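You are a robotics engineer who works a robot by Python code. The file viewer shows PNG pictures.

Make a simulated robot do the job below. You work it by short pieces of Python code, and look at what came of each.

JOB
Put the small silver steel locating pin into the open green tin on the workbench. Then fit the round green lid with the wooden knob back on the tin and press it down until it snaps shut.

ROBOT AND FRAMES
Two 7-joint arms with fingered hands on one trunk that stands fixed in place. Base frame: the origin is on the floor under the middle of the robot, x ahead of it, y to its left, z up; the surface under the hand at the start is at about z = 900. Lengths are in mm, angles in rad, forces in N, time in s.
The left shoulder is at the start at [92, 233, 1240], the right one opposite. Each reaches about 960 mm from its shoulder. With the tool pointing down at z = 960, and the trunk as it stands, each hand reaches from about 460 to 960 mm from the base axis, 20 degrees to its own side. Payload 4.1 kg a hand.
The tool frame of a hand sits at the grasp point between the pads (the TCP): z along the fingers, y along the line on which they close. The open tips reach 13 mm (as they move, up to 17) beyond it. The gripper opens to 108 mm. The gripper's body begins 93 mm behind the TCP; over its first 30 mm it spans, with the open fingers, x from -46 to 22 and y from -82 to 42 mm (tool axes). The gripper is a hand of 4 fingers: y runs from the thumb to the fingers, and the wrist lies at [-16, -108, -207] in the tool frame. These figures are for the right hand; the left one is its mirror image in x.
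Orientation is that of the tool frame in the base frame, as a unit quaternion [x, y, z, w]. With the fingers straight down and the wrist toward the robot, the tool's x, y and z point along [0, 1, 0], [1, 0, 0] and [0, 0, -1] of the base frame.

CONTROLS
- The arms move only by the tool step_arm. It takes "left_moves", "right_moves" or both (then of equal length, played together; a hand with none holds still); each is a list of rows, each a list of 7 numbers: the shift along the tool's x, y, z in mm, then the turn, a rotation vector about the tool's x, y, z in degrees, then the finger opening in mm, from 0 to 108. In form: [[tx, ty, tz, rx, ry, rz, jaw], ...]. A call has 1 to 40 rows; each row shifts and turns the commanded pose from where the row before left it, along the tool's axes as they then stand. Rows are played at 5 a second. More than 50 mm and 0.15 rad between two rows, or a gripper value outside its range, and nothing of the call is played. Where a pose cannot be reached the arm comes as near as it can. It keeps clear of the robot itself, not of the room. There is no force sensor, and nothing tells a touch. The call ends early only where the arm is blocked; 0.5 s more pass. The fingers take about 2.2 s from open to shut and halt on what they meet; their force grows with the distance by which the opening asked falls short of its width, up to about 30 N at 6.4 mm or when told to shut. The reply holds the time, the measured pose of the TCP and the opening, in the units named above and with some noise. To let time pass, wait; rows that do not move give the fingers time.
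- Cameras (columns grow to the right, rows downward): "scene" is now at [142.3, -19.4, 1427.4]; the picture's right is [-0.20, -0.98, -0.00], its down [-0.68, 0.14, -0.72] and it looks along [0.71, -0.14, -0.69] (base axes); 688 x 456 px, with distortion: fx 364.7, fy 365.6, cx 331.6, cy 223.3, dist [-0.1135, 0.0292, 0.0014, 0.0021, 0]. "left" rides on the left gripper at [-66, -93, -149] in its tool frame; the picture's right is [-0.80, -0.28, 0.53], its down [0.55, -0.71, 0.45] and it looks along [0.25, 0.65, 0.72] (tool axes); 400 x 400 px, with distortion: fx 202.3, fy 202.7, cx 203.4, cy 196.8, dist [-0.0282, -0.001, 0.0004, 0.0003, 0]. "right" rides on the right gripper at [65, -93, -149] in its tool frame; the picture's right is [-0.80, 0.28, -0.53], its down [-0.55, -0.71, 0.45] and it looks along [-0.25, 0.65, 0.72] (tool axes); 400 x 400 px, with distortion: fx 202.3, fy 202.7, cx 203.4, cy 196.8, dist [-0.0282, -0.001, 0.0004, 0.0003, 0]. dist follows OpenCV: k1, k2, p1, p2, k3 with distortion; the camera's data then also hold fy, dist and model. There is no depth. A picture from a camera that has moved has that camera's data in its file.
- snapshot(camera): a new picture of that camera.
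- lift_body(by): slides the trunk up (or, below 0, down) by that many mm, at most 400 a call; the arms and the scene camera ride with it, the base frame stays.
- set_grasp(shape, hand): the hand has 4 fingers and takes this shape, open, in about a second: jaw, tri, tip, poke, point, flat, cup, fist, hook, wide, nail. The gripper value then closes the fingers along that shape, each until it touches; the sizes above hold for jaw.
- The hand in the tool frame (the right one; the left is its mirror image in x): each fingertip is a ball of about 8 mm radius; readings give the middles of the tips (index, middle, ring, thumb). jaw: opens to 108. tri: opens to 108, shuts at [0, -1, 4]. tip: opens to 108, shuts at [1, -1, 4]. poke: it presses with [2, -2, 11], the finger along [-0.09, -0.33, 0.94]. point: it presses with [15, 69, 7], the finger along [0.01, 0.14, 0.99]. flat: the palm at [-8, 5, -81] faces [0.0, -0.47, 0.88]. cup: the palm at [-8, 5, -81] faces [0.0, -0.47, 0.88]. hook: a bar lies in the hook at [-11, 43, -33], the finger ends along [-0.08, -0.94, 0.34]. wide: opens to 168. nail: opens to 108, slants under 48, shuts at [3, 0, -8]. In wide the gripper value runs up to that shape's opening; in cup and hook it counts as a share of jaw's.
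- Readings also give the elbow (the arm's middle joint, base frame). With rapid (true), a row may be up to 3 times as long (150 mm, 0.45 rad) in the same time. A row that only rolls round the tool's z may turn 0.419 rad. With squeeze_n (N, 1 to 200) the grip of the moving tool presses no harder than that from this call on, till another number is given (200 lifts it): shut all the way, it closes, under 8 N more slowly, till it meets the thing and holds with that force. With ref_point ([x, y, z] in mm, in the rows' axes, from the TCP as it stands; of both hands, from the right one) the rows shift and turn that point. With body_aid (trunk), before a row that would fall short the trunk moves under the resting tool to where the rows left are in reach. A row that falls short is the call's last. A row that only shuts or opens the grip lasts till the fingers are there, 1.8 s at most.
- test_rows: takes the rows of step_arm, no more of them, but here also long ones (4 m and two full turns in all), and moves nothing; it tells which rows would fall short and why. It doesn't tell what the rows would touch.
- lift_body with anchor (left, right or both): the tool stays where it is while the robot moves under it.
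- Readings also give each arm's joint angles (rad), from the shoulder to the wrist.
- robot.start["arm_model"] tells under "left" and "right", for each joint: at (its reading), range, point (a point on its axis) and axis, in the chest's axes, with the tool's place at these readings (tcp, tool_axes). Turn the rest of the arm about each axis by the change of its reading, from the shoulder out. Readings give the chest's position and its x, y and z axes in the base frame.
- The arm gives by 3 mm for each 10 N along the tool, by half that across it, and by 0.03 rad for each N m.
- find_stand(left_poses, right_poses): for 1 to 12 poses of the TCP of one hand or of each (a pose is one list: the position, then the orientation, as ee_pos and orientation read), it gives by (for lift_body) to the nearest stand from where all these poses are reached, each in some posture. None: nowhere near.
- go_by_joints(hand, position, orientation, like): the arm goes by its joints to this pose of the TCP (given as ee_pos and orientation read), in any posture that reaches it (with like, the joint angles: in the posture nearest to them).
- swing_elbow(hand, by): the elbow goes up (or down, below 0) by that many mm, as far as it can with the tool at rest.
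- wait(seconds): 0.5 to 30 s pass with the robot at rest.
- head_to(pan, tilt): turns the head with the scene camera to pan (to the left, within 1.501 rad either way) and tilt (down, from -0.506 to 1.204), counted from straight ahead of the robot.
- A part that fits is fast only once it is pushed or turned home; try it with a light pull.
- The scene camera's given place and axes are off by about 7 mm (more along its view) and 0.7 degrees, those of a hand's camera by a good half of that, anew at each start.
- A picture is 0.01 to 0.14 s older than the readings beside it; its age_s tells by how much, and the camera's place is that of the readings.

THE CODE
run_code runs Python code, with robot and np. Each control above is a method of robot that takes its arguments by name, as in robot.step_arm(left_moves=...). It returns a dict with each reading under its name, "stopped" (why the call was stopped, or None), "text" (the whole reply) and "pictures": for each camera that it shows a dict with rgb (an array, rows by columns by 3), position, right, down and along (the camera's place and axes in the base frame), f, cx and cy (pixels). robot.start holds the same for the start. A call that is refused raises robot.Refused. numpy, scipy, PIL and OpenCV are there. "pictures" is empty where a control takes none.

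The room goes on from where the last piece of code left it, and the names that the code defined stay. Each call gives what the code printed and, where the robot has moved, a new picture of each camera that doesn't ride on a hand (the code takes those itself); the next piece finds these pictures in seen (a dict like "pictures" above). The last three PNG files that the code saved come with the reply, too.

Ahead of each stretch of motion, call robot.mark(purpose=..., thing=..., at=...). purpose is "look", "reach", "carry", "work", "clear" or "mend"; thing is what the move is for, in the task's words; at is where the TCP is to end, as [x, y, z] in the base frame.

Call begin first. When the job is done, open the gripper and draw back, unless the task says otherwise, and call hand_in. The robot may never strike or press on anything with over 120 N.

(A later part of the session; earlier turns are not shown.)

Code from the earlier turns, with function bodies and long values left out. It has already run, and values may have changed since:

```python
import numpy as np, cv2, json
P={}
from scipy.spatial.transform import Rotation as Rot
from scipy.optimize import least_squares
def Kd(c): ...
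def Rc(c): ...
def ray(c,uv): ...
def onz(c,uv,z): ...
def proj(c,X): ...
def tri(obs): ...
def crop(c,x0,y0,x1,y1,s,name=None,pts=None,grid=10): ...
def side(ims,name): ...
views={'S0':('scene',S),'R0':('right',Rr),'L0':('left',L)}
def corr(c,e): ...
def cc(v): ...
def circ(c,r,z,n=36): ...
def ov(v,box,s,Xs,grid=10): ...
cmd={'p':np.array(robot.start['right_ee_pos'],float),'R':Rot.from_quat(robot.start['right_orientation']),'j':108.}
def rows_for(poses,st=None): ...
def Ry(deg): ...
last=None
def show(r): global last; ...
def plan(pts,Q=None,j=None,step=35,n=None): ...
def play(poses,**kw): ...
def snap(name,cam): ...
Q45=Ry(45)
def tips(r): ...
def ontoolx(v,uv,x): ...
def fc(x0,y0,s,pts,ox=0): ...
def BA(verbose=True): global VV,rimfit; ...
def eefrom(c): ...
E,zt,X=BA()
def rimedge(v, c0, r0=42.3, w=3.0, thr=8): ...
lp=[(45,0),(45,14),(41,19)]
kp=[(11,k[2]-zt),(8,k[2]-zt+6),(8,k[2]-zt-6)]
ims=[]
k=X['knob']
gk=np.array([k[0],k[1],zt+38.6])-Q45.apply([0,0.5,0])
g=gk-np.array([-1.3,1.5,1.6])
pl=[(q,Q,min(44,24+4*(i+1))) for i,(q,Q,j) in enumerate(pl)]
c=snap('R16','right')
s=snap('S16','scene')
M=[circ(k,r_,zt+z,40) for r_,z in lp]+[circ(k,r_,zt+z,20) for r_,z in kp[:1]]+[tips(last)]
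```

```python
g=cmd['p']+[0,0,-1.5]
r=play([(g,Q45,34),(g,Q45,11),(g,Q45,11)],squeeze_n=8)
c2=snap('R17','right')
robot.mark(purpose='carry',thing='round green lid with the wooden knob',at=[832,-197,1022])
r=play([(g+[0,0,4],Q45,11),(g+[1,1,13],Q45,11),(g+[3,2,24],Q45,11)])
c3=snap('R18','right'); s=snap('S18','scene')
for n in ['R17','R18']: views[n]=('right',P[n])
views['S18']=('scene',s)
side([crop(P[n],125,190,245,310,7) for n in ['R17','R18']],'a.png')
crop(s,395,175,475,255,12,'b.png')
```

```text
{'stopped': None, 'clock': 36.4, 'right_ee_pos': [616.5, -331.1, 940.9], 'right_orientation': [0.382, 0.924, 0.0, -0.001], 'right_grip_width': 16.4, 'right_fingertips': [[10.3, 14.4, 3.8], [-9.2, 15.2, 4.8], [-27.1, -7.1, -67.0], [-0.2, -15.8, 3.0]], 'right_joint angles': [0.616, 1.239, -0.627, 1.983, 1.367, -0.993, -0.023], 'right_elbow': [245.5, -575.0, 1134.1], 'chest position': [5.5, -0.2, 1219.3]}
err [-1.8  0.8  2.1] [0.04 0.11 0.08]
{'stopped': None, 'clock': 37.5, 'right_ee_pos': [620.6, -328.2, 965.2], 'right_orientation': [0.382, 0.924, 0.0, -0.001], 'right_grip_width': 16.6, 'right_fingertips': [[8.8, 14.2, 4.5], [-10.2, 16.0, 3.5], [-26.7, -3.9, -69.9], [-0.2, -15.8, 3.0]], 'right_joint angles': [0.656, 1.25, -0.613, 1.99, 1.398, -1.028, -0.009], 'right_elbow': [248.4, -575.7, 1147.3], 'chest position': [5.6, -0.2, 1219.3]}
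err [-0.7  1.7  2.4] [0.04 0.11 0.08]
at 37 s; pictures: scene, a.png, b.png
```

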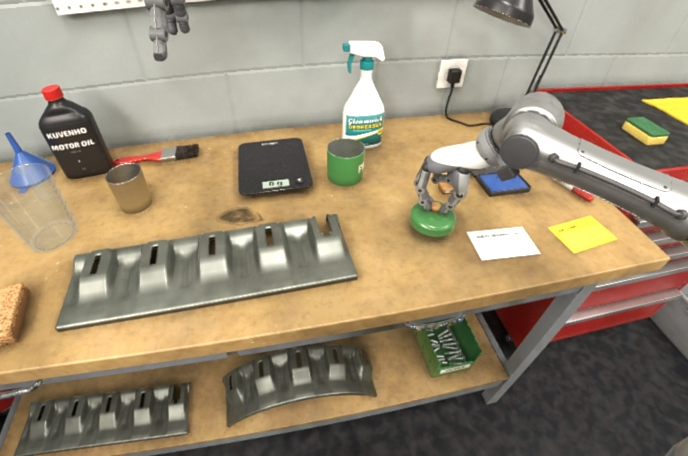

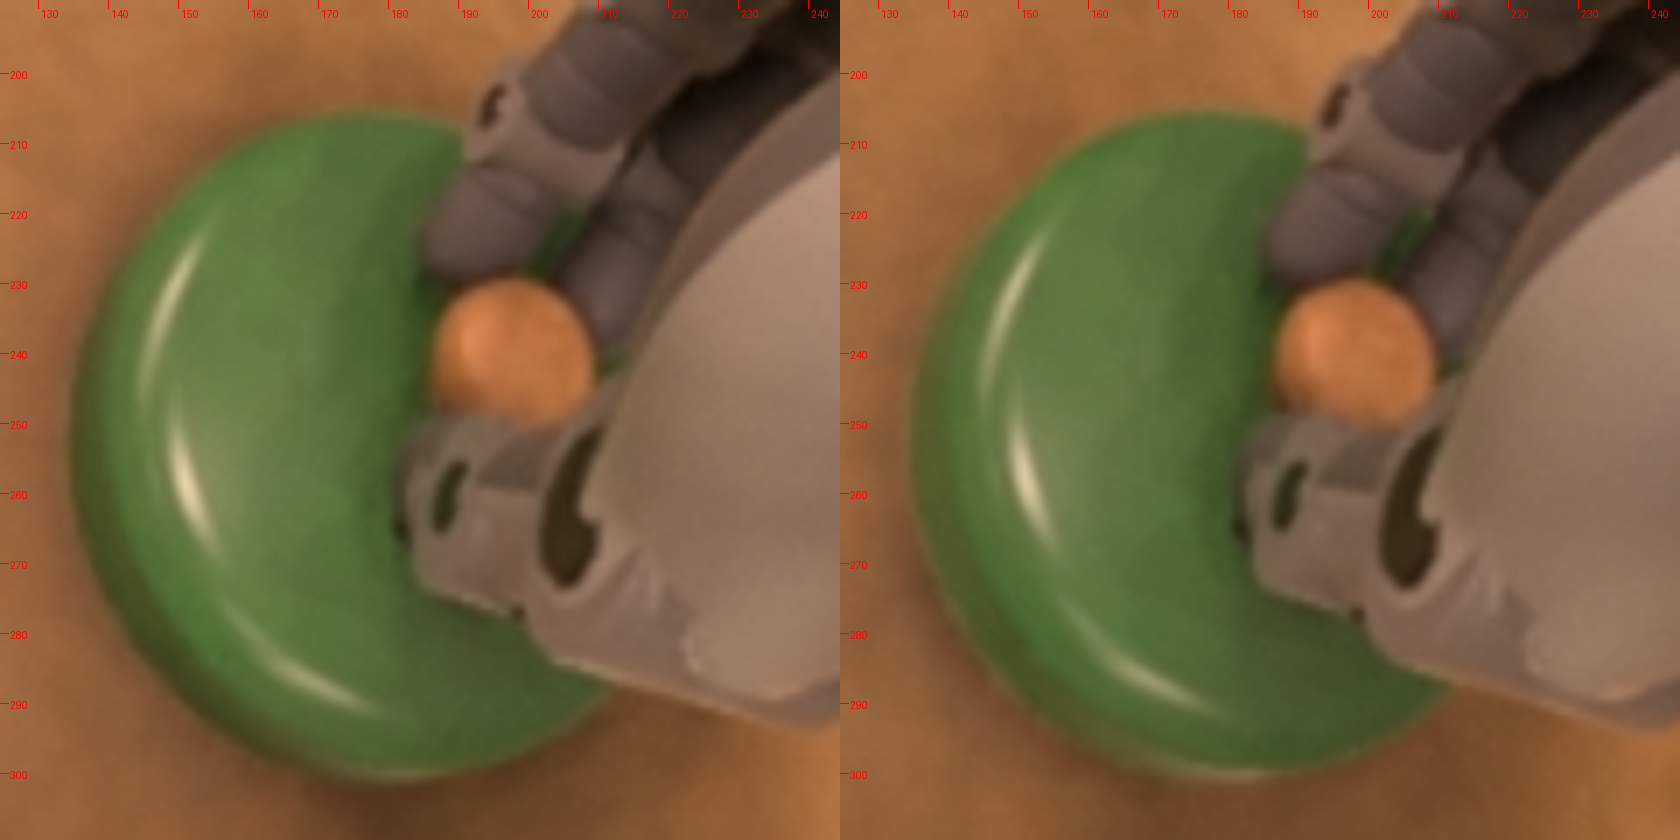

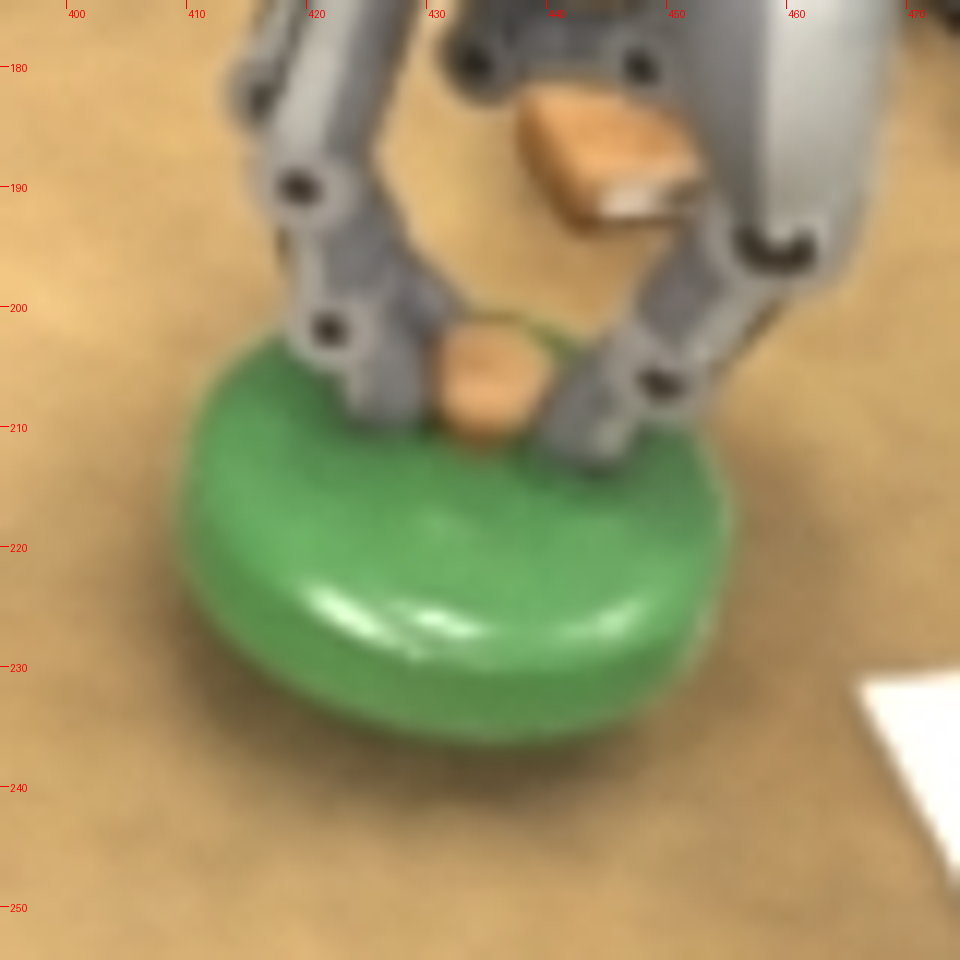

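```python
tin=np.array([831.8,-197.0,981.1])
tg=np.array([tin[0],tin[1],tin[2]+37.8+10])-np.array([-2.3,1.3,2.0])
p0=cmd['p']
pl=plan([p0+[25,16,35],[710,-275,1034],[785,-228,1046],[tg[0]-8,tg[1]-5,1041],tg],step=28)
print(np.array([q[0] for q in pl]).round(0))
r=play(pl)
c=snap('R19','right'); s=snap('S19','scene'); l=snap('L19','left')
views['R19']=('right',c);views['S19']=('scene',s);views['L19']=('left',l)
ee=np.array(last['right_ee_pos'])
M=[circ(tin,42.5,tin[2]),circ(tin,42.5,zt+3),circ(ee,44.7,ee[2]-37.8)]
side([ov('R19',(105,185,245,325),7,M)],'a.png')
side([ov('S19',(315,105,380,195),11,M),ov('L19',(330,110,400,200),11,M)],'b.png')
```

```text
[[ 624. -328.  967.]
 [ 631. -323.  980.]
 [ 647. -313.  998.]
 [ 666. -302. 1013.]
 [ 687. -289. 1025.]
 [ 709. -275. 1034.]
 [ 732. -261. 1039.]
 [ 755. -247. 1044.]
 [ 778. -233. 1046.]
 [ 801. -218. 1045.]
 [ 823. -205. 1042.]
 [ 832. -199. 1032.]
 [ 834. -198. 1027.]]
{'stopped': None, 'clock': 40.7, 'right_ee_pos': [833.1, -196.5, 1028.7], 'right_orientation': [0.382, 0.924, -0.001, -0.001], 'right_grip_width': 14.8, 'right_fingertips': [[8.8, 14.2, 4.5], [-8.7, 15.0, 3.6], [-26.7, -3.9, -69.9], [-0.2, -15.8, 3.0]], 'right_joint angles': [1.232, 0.691, -0.78, 1.143, 1.365, -1.196, -0.209], 'right_elbow': [439.8, -384.2, 1174.4], 'chest position': [6.2, -0.6, 1218.1]}
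err [-1.   1.8  1.8] [-0.06  0.15  0.08]
at 41 s; pictures: scene, a.png, b.png
```

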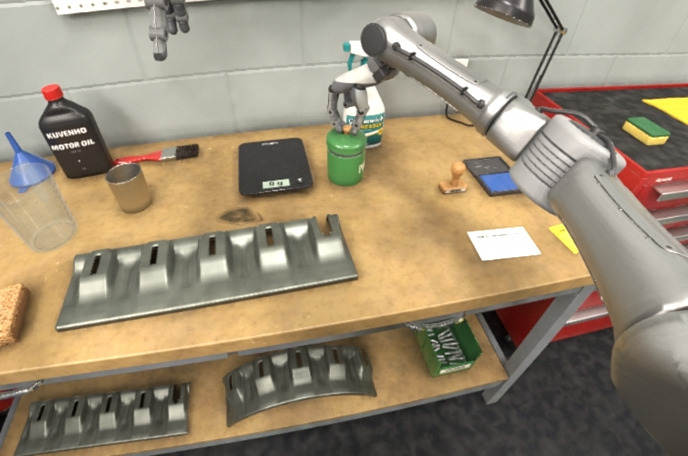

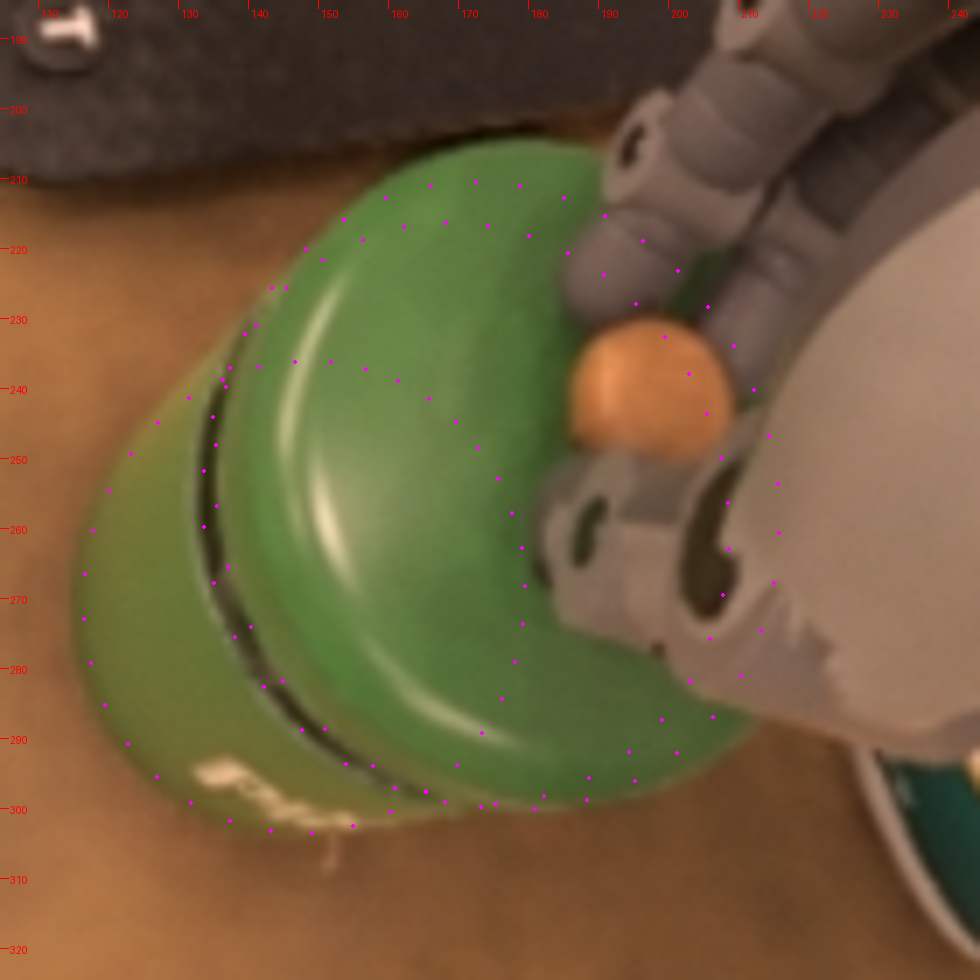

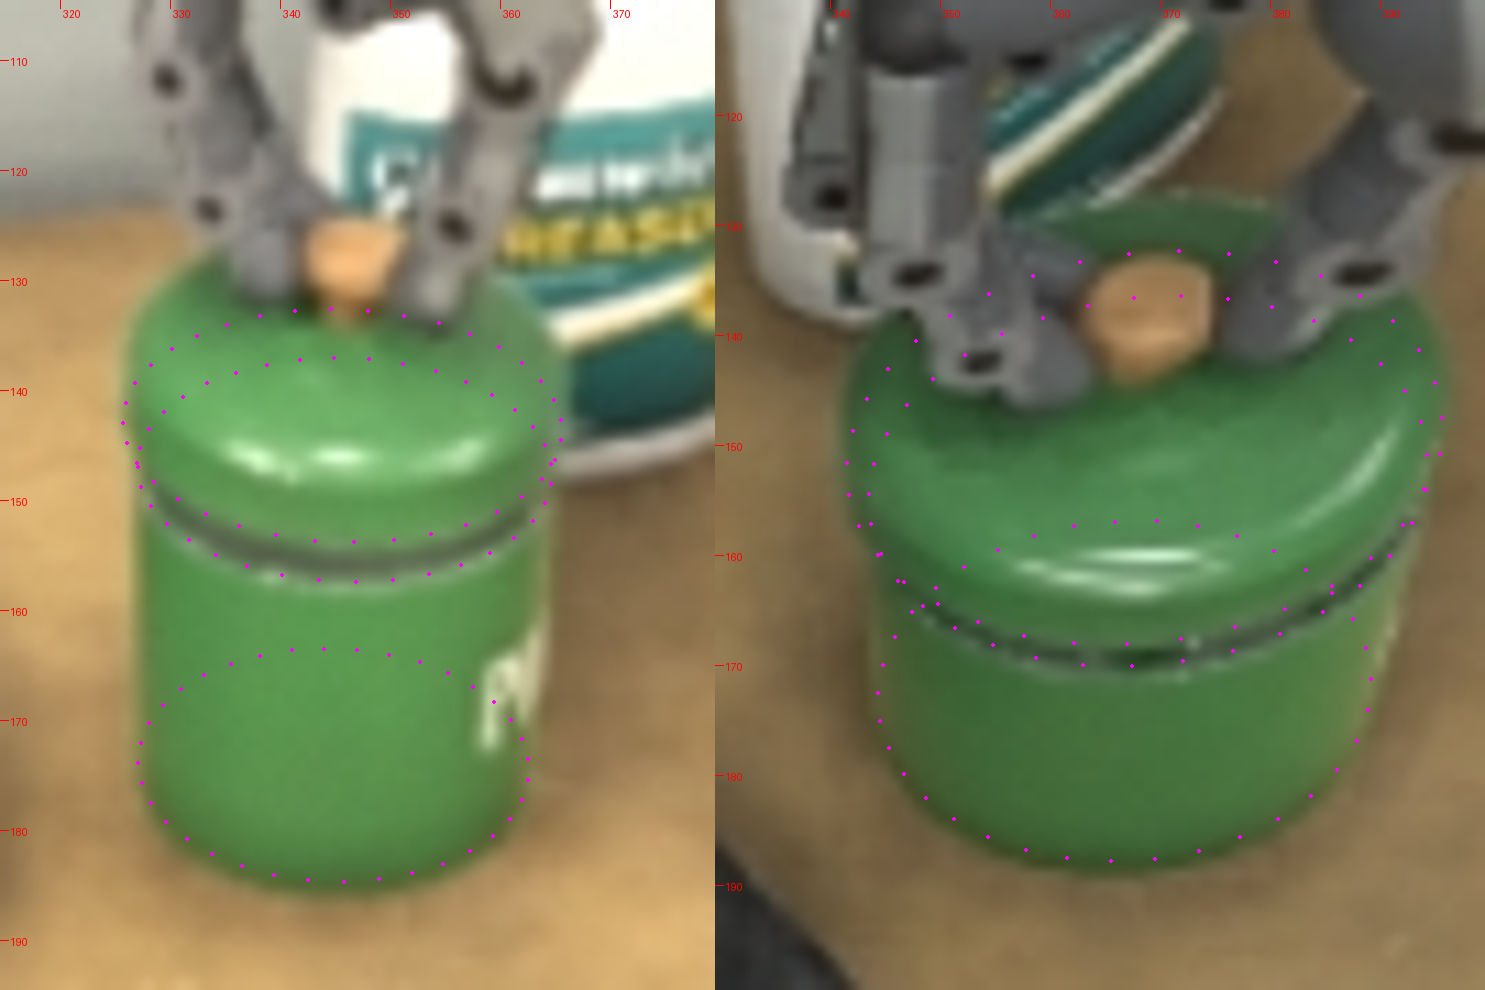

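```python
from scipy.ndimage import map_coordinates
from scipy.spatial import ConvexHull
def lidpts(p,tilt,shape):
    R_,h,rc=shape; pr=[(R_,0)]+[(R_-rc+rc*np.cos(a),h+rc*np.sin(a)) for a in np.radians([0,20,40,60,80])]
    Pn=np.vstack([circ([0,0],r_,z,90) for r_,z in pr])
    return Rot.from_rotvec([tilt[0],tilt[1],0]).apply(Pn)+p
def knobpts(p,tilt,ks):
    r0,hz,zc=ks
    Pn=np.vstack([circ([0,0],r0*np.cos(a),zc+hz*np.sin(a),40) for a in np.radians(np.arange(-70,80,10))])
    return Rot.from_rotvec([tilt[0],tilt[1],0]).apply(Pn)+p
def hulld(u,pts):
    H=ConvexHull(u); return (pts@H.equations[:,:2].T+H.equations[:,2]).max(1)
def edges(v,u,angs,w=3,ctr=None,lum=False):
    im=views[v][1]['rgb'].astype(np.float32); f=(im[...,1]-im[...,0]) if not lum else im[...,1]
    H=ConvexHull(u); c0=u[H.vertices].mean(0); out=[]
    for a in np.radians(angs):
        d=np.array([np.cos(a),np.sin(a)]); den=H.equations[:,:2]@d; tt=np.where(den>1e-6,-(H.equations[:,:2]@c0+H.equations[:,2])/np.maximum(den,1e-6),1e9)
        i=np.argmin(tt); q=c0+tt[i]*d; n=H.equations[i,:2]; tg=np.array([-n[1],n[0]]); ss=np.linspace(-w,w,61)
        pr=np.mean([map_coordinates(f,[q[1]+k_*tg[1]+ss*n[1],q[0]+k_*tg[0]+ss*n[0]],order=1) for k_ in(-1,0,1)],0)
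        mid=(pr[:8].mean()+pr[-8:].mean())/2; sg=np.sign(pr[-1]-pr[0])
        j=np.where(sg*(pr-mid)>0)[0]
        if len(j) and abs(pr[-1]-pr[0])>10: out.append(q+ss[j[0]]*n)
    return np.array(out)
sh0=[45,13,6];ks0=[11,6.5,38.4]
k=X['knob'];pl0=np.array([k[0],k[1],zt])
data=[]
for v,al,ak in [('R5',list(range(-50,255,6)),range(0,360,15)),('R16',list(range(70,280,6)),range(0,360,15)),('S15',list(range(-40,250,8)),range(0,360,30)),('R0',range(0,360,8),range(0,360,30))]:
    e1=edges(v,proj(cc(v),lidpts(pl0,[0,0],sh0)),al); e2=edges(v,proj(cc(v),knobpts(pl0,[0,0],ks0)),ak); data.append((v,e1,e2))
def f(p):
    r=[]
    for i,(v,e1,e2) in enumerate(data):
        o=pl0+p[6+3*i:9+3*i]
        r+=list(hulld(proj(cc(v),lidpts(o,[0,0],p[:3])),e1)/.3)+list(hulld(proj(cc(v),knobpts(o,[0,0],p[3:6])),e2)/.3)+list(p[6+3*i:9+3*i]/1.0)
    r.append((p[2]-6)/2)
    return np.array(r)
s_=least_squares(f,np.r_[sh0,ks0,np.zeros(12)],loss='soft_l1',diff_step=None,x_scale=1.0); print(s_.x.round(2),np.std(s_.fun))
shp,ksp=s_.x[:3],s_.x[3:6]
side([crop(views[v][1],*b,6,pts=np.vstack([e1,e2])) for (v,e1,e2),b in zip(data[:2],[(130,280,240,400),(125,190,245,310)])],'a.png')
```

```text
[44.67 13.09  5.76 10.7   8.24 37.57  0.05 -0.17  0.64  0.62 -0.39 -0.41  0.12  0.13 -0.48  0.97  0.65  1.44] 0.5363578012599122
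at 41 s; pictures: a.png
```

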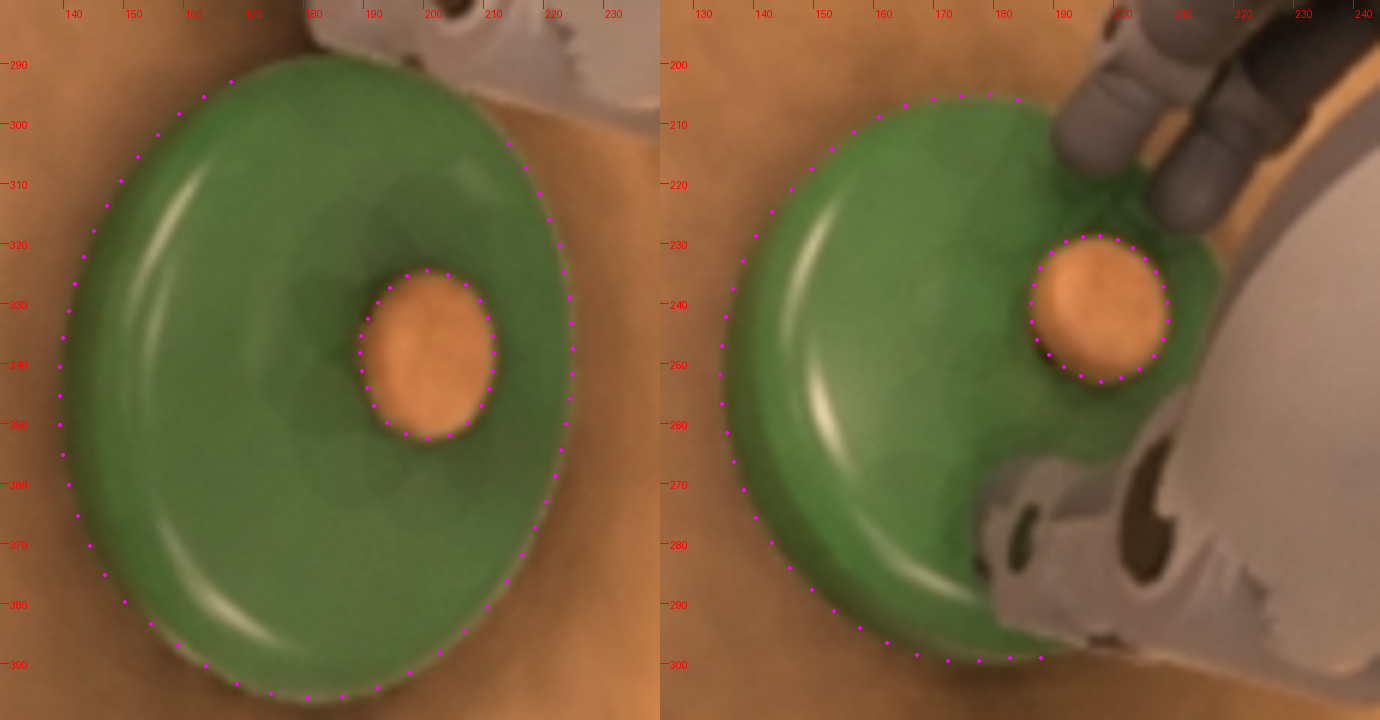

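```python
def ridge(v,u,idx,w=2.5,mode='max'):
    im=views[v][1]['rgb'].astype(np.float32); g_=im[...,2]; out=[]; N=len(u)
    for i in idx:
        tg=u[(i+1)%N]-u[i-1]; tg/=np.linalg.norm(tg); n=np.array([tg[1],-tg[0]]); ss=np.linspace(-w,w,51)
        pr=np.mean([map_coordinates(g_,[(u[i,1]+k*tg[1]+ss*n[1]),(u[i,0]+k*tg[0]+ss*n[0])],order=3) for k in(-1,0,1)],0)
        j=np.argmax(pr)
        if 3<j<47: out.append(u[i]+ss[j]*n)
    return np.array(out)
def fitlid(vs,p0,spec,zprior=None):
    D=[]
    for v in vs:
        al,alum,ak=spec[v[0]]
        u=proj(cc(v),lidpts(p0,[0,0],shp))
        e1=[e for e in (edges(v,u,al,w=2.5),edges(v,u,alum,w=1.8,lum=True)) if len(e)]
        D.append((v,np.vstack(e1),edges(v,proj(cc(v),knobpts(p0,[0,0],ksp)),ak,w=2.5)))
    def f(p):
        r=[]
        for v,e1,e2 in D:
            r+=list(hulld(proj(cc(v),lidpts(p[:3],p[3:5],shp)),e1)/.3)+list(hulld(proj(cc(v),knobpts(p[:3],p[3:5],ksp)),e2)/.3)
        r.append((p[2]-p0[2])/(zprior or 1.0))
        return np.array(r)
    s=least_squares(f,np.r_[p0,0,0],loss='soft_l1',x_scale=[1,1,1,.02,.02]); sd=np.sqrt(np.diag(np.linalg.inv(s.jac.T@s.jac)))
    print(vs,s.x[:3].round(1),np.degrees(s.x[3:]).round(1),'sd',sd[:3].round(1),np.degrees(sd[3:]).round(1),np.std(s.fun).round(2)); return s.x,D
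specT={'R':(list(range(70,280,6)),[],list(range(-170,20,15))+[160,175])}
for v,e_ in [('R17',[616.9,-330.7,941.1]),('R18',[620.6,-328.2,965.2])]:
    x,D=fitlid([v],np.array(e_)-[0,0,37.8],specT)
spec={'R':(list(range(58,84,5))+list(range(215,280,5)),list(range(120,190,5)),list(range(-170,20,15))+[160,175])}
x,D=fitlid(['R19'],ee-[0,0,37.8],spec)
u=proj(cc('R19'),circ(tin+[-1,0,0],42.3,tin[2],72)); idx=[i for i in range(72) if u[i,0]<160 and u[i,1]>238 and np.dot(circ([0,0],1,0,72)[i,:2],(cc('R19')['position']-tin)[:2])>0]
pts=ridge('R19',u,idx,w=1.8); W=np.array([onz(cc('R19'),q,tin[2]) for q in pts])
s2=least_squares(lambda p:np.linalg.norm(W[:,:2]-p,axis=1)-42.3,tin[:2],loss='soft_l1',f_scale=.5); print('rim',len(pts),s2.x.round(1),np.std(s2.fun).round(2))
crop(P['R19'],105,185,245,325,8,'a.png',pts=np.vstack([pts,D[0][1],D[0][2]]))
ov('R19',(75,110,215,200),8,[np.array([X[n] for n in ['dTL','dTR','dBL','dBR','T','logo']])]).save('b.png')
```

```text
['R17'] [ 617.1 -331.1  903.2] [ 0.4 -0.4] sd [0.1 0.1 0.3] [0.2 0.4] 0.49
['R18'] [ 619.9 -328.2  927. ] [ 0.7 -0.2] sd [0.1 0.1 0.3] [0.2 0.4] 0.48
['R19'] [ 833.5 -196.5  991.3] [ 1.2 -2.7] sd [0.1 0.1 0.3] [0.2 0.4] 0.54
rim 18 [ 830.2 -196.1] 0.13
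at 41 s; pictures: a.png, b.png
```

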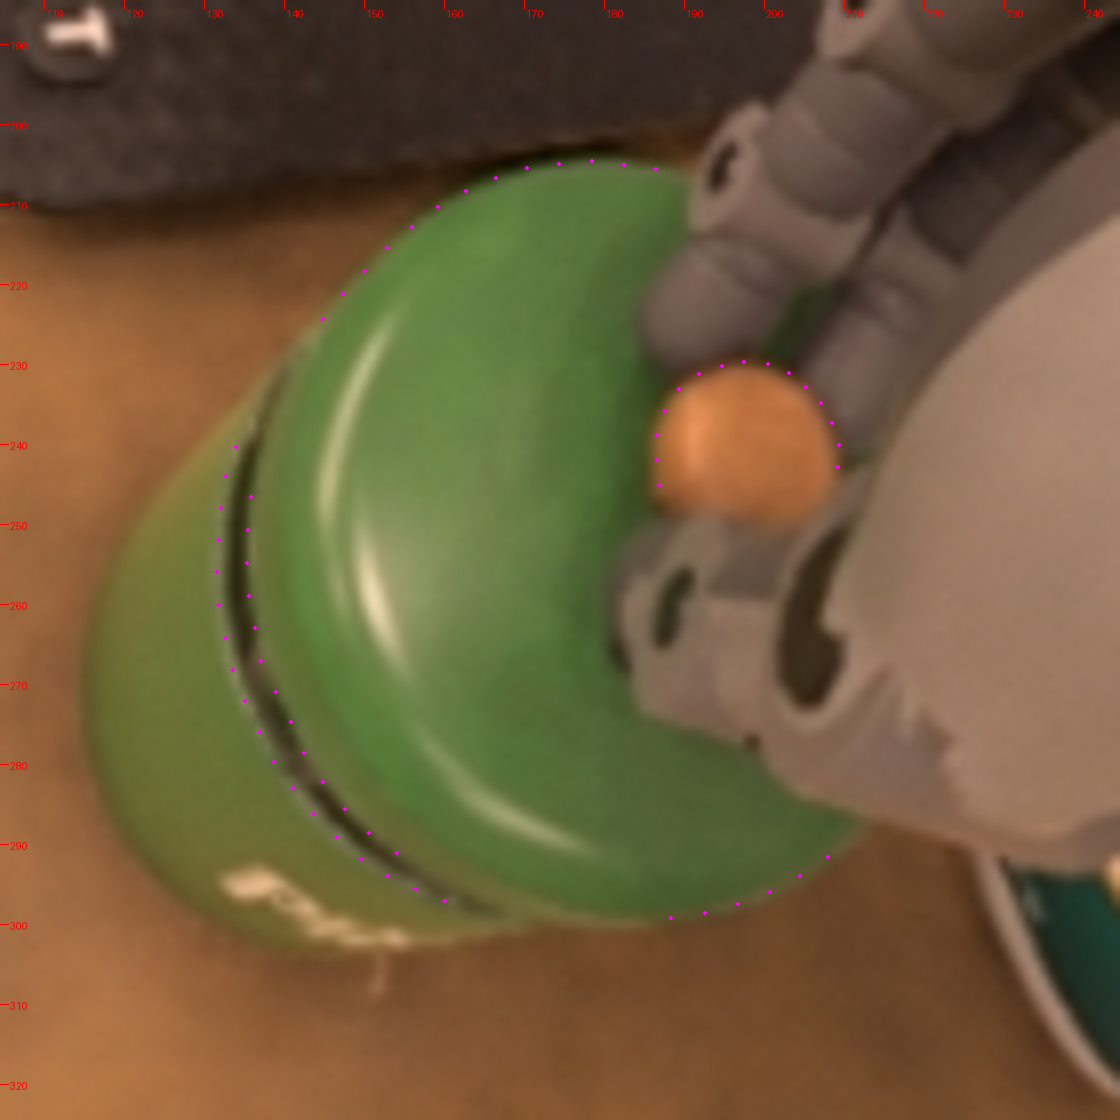

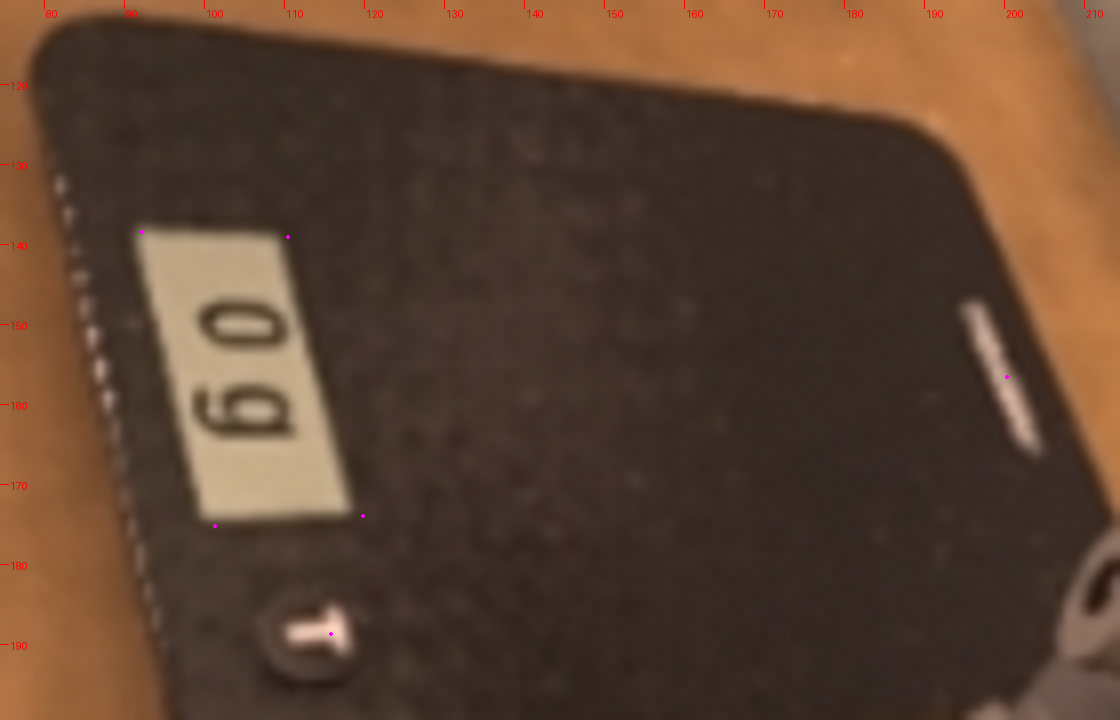

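```python
def nearidx(v,ctr,half,N=72):
    d=(cc(v)['position']-ctr)[:2]; d/=np.linalg.norm(d); return [i for i in range(N) if circ([0,0],1,0,N)[i,:2]@d>np.cos(np.radians(half))]
p0=x[:3].copy()
spec={'R':(list(range(58,84,5))+list(range(215,280,5)),list(range(120,190,5)),list(range(-170,20,15))+[160,175]),
      'L':(list(range(-35,15,6))+list(range(165,212,6))+[-95,-88,-80,-72],list(range(50,135,6)),list(range(-130,-40,15))+[70,90,110]),
      'S':(list(range(-15,15,6))+list(range(170,215,6)),list(range(45,140,8)),[-110,-90,-70,70,90,110])}
D=[]
for v in ['R19','L19','S19']:
    al,alum,ak=spec[v[0]]; u=proj(cc(v),lidpts(p0,[0,0],shp))
    e1=edges(v,u,al,w=2.5); e3=edges(v,u,alum,w=1.5,lum=True); e2=edges(v,proj(cc(v),knobpts(p0,[0,0],ksp)),ak,w=2.5)
    rp=ridge(v,proj(cc(v),circ(tin+[-1,0,0],42.3,tin[2],72)),nearidx(v,tin,45),w=1.8)
    uw=proj(cc(v),np.vstack([circ(tin,42.7,tin[2]-3,90),circ(tin,42.7,zt+6,90)]))
    aw={'R':[60,68,76,84,205,212,220],'L':[-5,5,15,25,155,165,175,185],'S':[-10,0,10,20,160,170,180,190]}[v[0]]
    ew=edges(v,uw,aw,w=2.5)
    D.append((v,e1,e3,e2,rp,ew))
def f(p):
    r=[]
    for i,(v,e1,e3,e2,rp,ew) in enumerate(D):
        o=p[5+2*i:7+2*i]; c=cc(v); u=proj(c,lidpts(p[:3],p[3:5],shp))+o
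        r+=list(hulld(u,e1)/.3)+list((hulld(u,e3)-p[11])/.3)+list(hulld(proj(c,knobpts(p[:3],p[3:5],ksp))+o,e2)/.4)
        r+=list((hulld(proj(c,circ(tin,42.3,tin[2],180))+o,rp)-p[12])/.3)+list(o/1.5)
        r+=list(hulld(proj(c,np.vstack([circ(tin,p[13],tin[2]-3,90),circ(tin,p[13],zt+6,90)]))+o,ew)/.4)
    r+=[(p[2]-991)/1.5,p[11]/.25,p[12]/.25]
    return np.array(r)
s3=least_squares(f,np.r_[p0,0,0,np.zeros(8),42.7],loss='soft_l1',x_scale=[1,1,1,.02,.02]+[1]*9); sd=np.sqrt(np.diag(np.linalg.inv(s3.jac.T@s3.jac)))
print('lid-tin',(s3.x[:3]-tin).round(1),sd[:3].round(1),'tilt',np.degrees(s3.x[3:5]).round(1),np.degrees(sd[3:5]).round(1),s3.x[5:].round(2),np.std(s3.fun).round(2))
side([crop(views[d[0]][1],*b,11,pts=np.vstack(d[1:])) for d,b in zip(D[1:],[(330,110,400,200),(315,105,380,195)])],'a.png')
```

```text
lid-tin [ 3.2  0.1 10.9] [0.2 0.2 0.4] tilt [ 1.2 -2.3] [0.3 0.3] [-1.82  0.11 -0.02  1.15 -0.06  0.73  0.07 -0.09 42.45] 0.79
at 41 s; pictures: a.png
```

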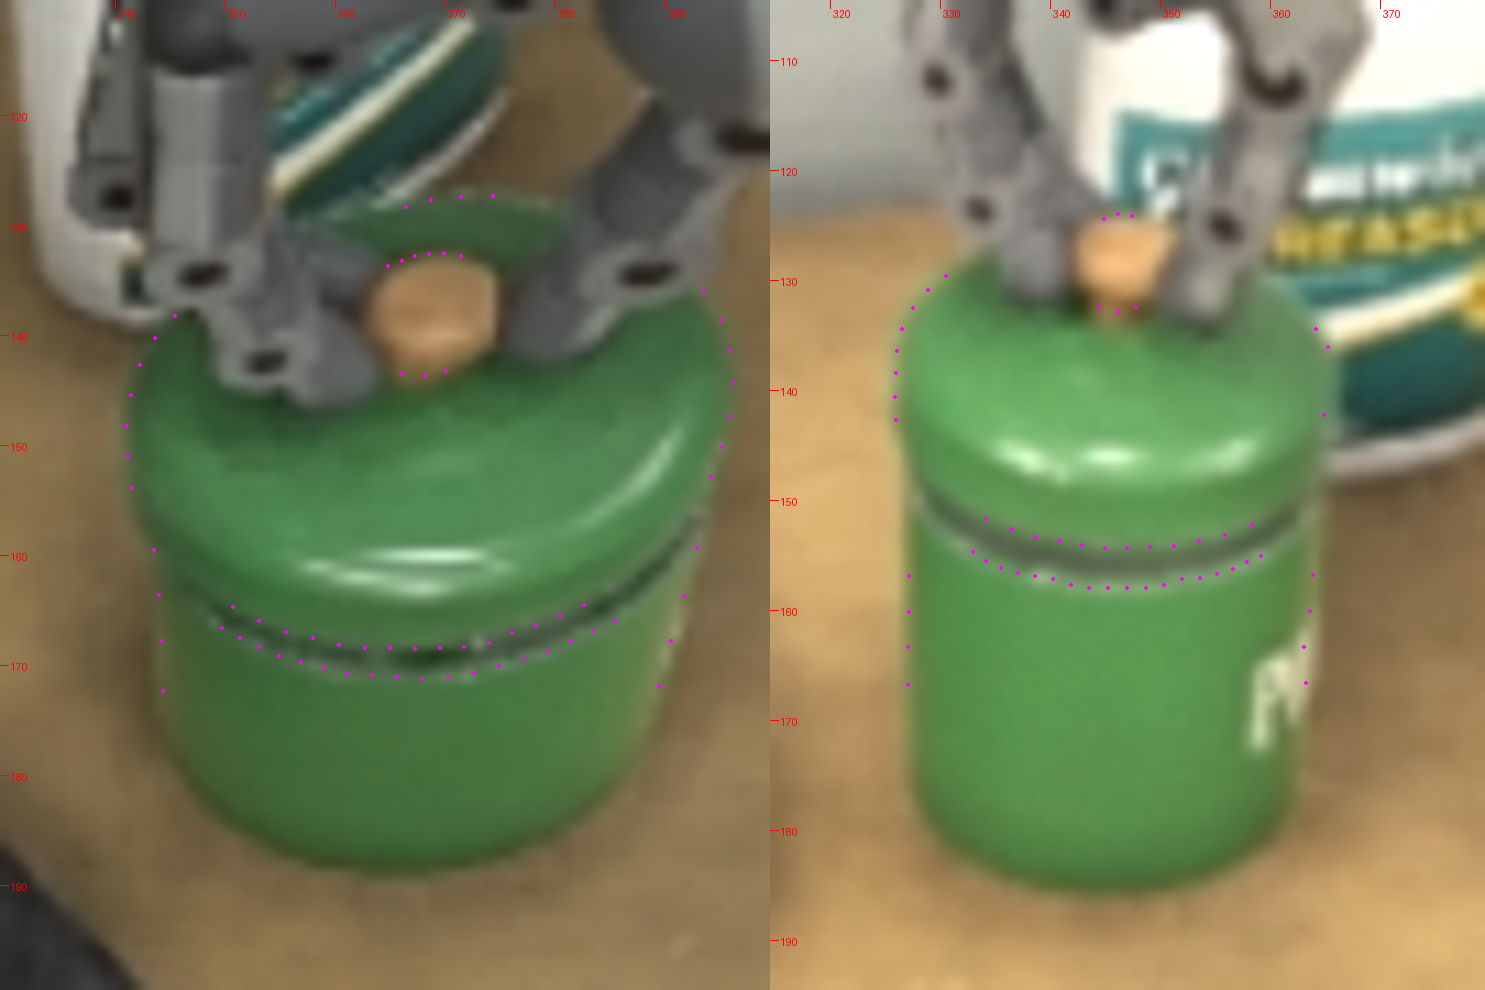

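```python
w=np.radians([-0.8,1.9,0]); dR=Rot.from_rotvec(w)
Q1=dR*cmd['R']; q=cmd['p']+dR.apply([0,0,37.8])-[0,0,37.8]+[-3.0,-0.1,-8.0]
r=play([(cmd['p']+(q-cmd['p'])*[.8,.8,.5],Rot.from_rotvec(w*.7)*cmd['R'],11),(q,Q1,11)])
def look(n):
    for pre,cam in [('R','right'),('S','scene'),('L','left')]:
        views[pre+n]=(cam,snap(pre+n,cam))
look('20')
def joint(n,p0,rim=True,zs=1.5,show_=True):
    D=[]
    for v in ['R'+n,'L'+n,'S'+n]:
        al,alum,ak=spec[v[0]]; u=proj(cc(v),lidpts(p0,[0,0],shp))
        e1=edges(v,u,al,w=2.8); e2=edges(v,proj(cc(v),knobpts(p0,[0,0],ksp)),ak,w=2.8)
        uw=proj(cc(v),np.vstack([circ(tin,42.5,tin[2]-20,90),circ(tin,42.5,zt+5,90)]))
        aw={'R':list(range(75,215,8)),'L':list(range(15,170,10)),'S':list(range(0,181,12))}[v[0]]
        ew=edges(v,uw,aw,w=2.8)
        D.append((v,e1,e2,ew))
    return D
def tinpts(p,prm): # wall radius, bottom corner radius
    R_,rc=prm; return np.vstack([circ(p,R_,p[2]+70,90)]+[circ(p,R_-rc+rc*np.cos(a),p[2]+rc-rc*np.sin(a),90) for a in np.radians([0,25,50,75,90])])
def fitjoint(D,p0,prm=None,zs=1.5):
    tb=np.array([tin[0],tin[1],zt])
    def f(p):
        r=[]
        for i,(v,e1,e2,ew) in enumerate(D):
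            o=p[5+2*i:7+2*i]; c=cc(v)
            r+=list(hulld(proj(c,lidpts(p[:3],p[3:5],shp))+o,e1)/.3)+list(hulld(proj(c,knobpts(p[:3],p[3:5],ksp))+o,e2)/.4)
            r+=list(hulld(proj(c,tinpts(tb,prm if prm is not None else p[11:13]))+o,ew)/.3)+list(o/1.5)
        r+=[(p[2]-p0[2])/zs,(p[11]-42.5)/.5,(p[12]-4)/2]
        return np.array(r)
    s=least_squares(f,np.r_[p0,0,0,np.zeros(6),42.5,4],loss='soft_l1',x_scale=[1,1,1,.02,.02]+[1]*8); sd=np.sqrt(np.diag(np.linalg.inv(s.jac.T@s.jac)))
    print('lid-tin',(s.x[:3]-tin).round(1),sd[:3].round(1),'tilt',np.degrees(s.x[3:5]).round(1),np.degrees(sd[3:5]).round(1),s.x[5:].round(2),np.std(s.fun).round(2)); return s.x
p19=s3.x[:3]
x19=fitjoint(joint('19',p19),p19)
p20=tin+[0,0,2.9]; D=joint('20',p20); x20=fitjoint(D,p20,x19[11:13])
crop(P['R20'],105,185,245,325,7,'a.png',pts=np.vstack(D[0][1:]))
side([crop(views[d[0]][1],*b,11) for d,b in zip(D[1:],[(330,110,400,200),(315,105,380,195)])],'b.png')
```

```text
{'stopped': None, 'clock': 42.4, 'right_ee_pos': [831.3, -196.3, 1021.4], 'right_orientation': [0.382, 0.924, -0.01, -0.011], 'right_grip_width': 14.7, 'right_fingertips': [[8.8, 14.2, 4.5], [-8.7, 15.0, 3.6], [-26.7, -3.9, -69.9], [-0.2, -15.8, 3.0]], 'right_joint angles': [1.234, 0.679, -0.787, 1.121, 1.372, -1.211, -0.216], 'right_elbow': [439.5, -379.8, 1174.1], 'chest position': [6.2, -0.7, 1218.1]}
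err [-1.1  1.6  2.5] [ 0.22 -0.3   0.08]
lid-tin [ 3.4  0.3 11.7] [0.3 0.1 0.4] tilt [ 1.3 -1.3] [0.3 0.5] [-1.89  0.6   0.04  1.24 -0.01  0.97 42.15  6.49] 0.89
lid-tin [ 0.  -0.4  2.8] [0.2 0.1 0.2] tilt [ 0.6 -0.1] [0.3 0.4] [-2.03  0.85  0.08  1.14  0.08  0.96 42.5   4.  ] 0.83
at 42 s; pictures: scene, a.png, b.png
```

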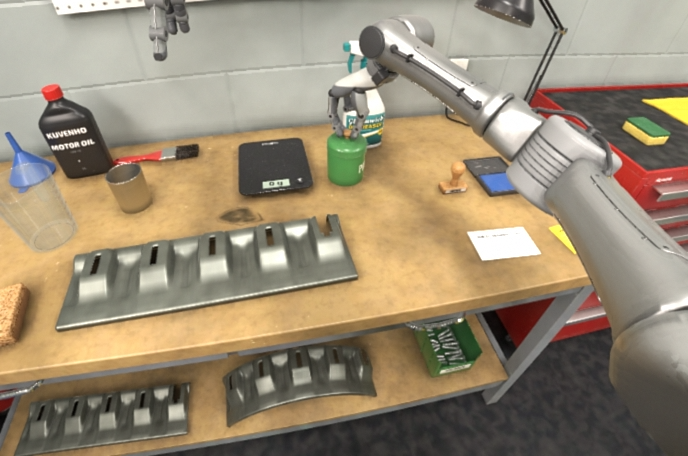

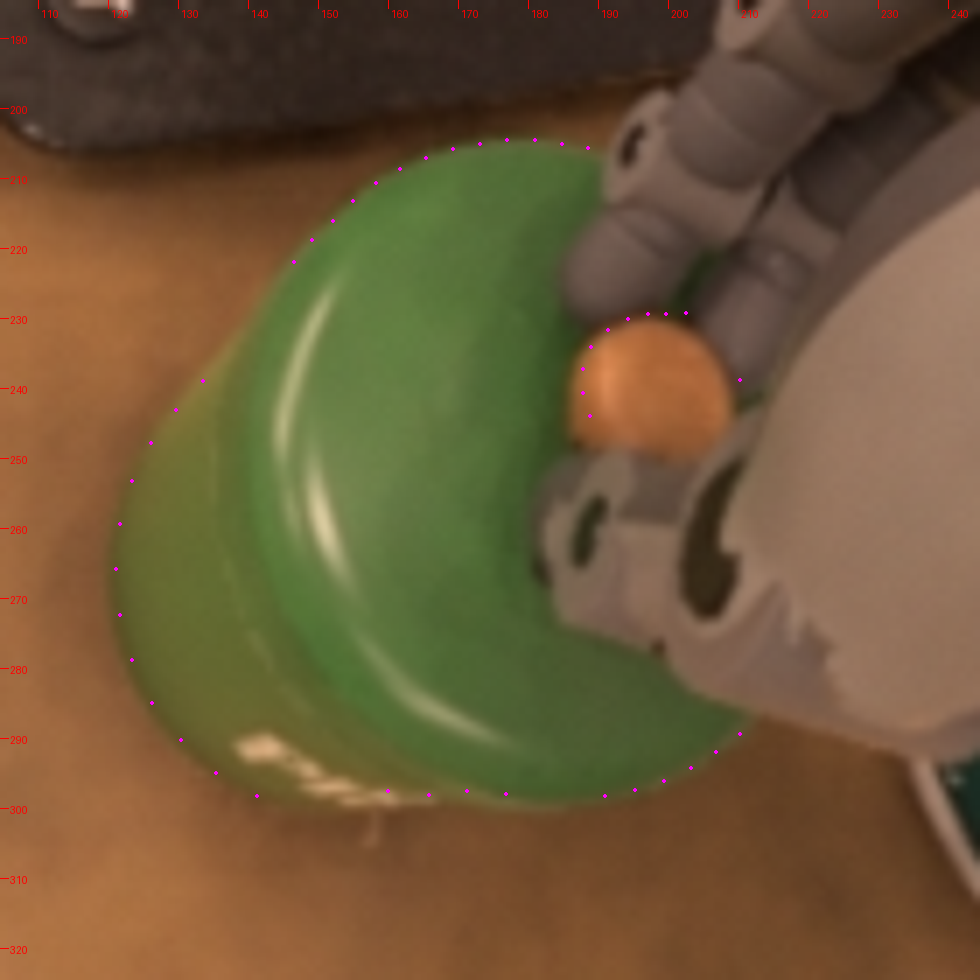

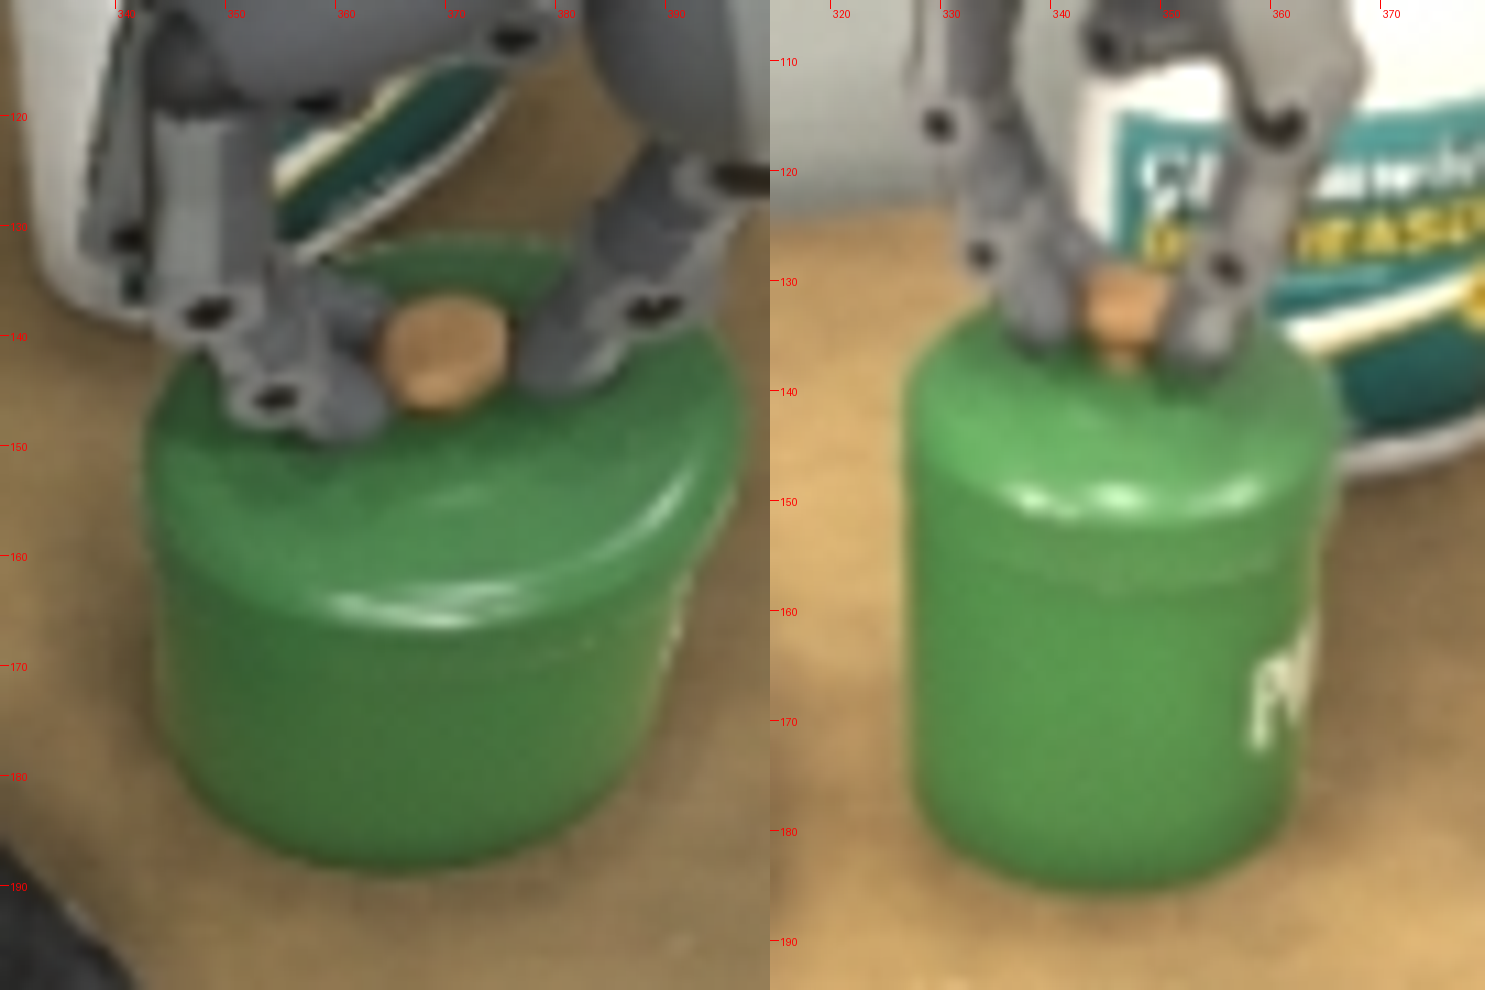

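```python
robot.mark(purpose='work',thing='round green lid with the wooden knob',at=[831,-196,1003])
p0=cmd['p'].copy(); pc0=p0.copy()
r=play([(p0+[0,0.3,-d],Q1,11) for d in (3,6,9,12,15,18)])
look('21')
def lidz(n,guess):
    best=None
    p=tin+[0,0,guess]
    for it in range(2):
        D=joint(n,p); xx=fitjoint(D,p,x19[11:13],zs=5); p=tin+[0,0,xx[2]-tin[2]]
    return xx,D
xx,D=lidz('21',last['right_ee_pos'][2]-37.6-tin[2])
side([crop(P[n],105,185,245,325,6) for n in ['R20','R21']],'a.png')
side([crop(views[d[0]][1],*b,11) for d,b in zip(D[1:],[(330,110,400,200),(315,105,380,195)])],'b.png')
```

```text
{'stopped': None, 'clock': 44.1, 'right_ee_pos': [830.8, -195.8, 1005.9], 'right_orientation': [0.383, 0.924, -0.009, -0.01], 'right_grip_width': 14.4, 'right_fingertips': [[8.9, 14.0, 5.0], [-9.6, 14.6, 3.9], [-26.7, -3.9, -69.9], [0.2, -14.6, 3.2]], 'right_joint angles': [1.211, 0.672, -0.791, 1.126, 1.358, -1.19, -0.218], 'right_elbow': [439.5, -380.4, 1164.4], 'chest position': [5.7, -0.7, 1218.2]}
err [-1.6  1.8  5. ] [ 0.29 -0.45 -0.03]
lid-tin [  0.2   0.2 -11.1] [0.2 0.1 0.2] tilt [-0.  -1.3] [0.3 0.4] [-1.3   0.66  0.15  1.19  0.09  1.01 42.5   4.  ] 0.77
lid-tin [  0.2   0.2 -10.6] [0.2 0.1 0.2] tilt [-0.1 -0.9] [0.3 0.4] [-1.31  0.66  0.15  1.19  0.09  0.98 42.5   4.  ] 0.76
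at 44 s; pictures: scene, a.png, b.png
```

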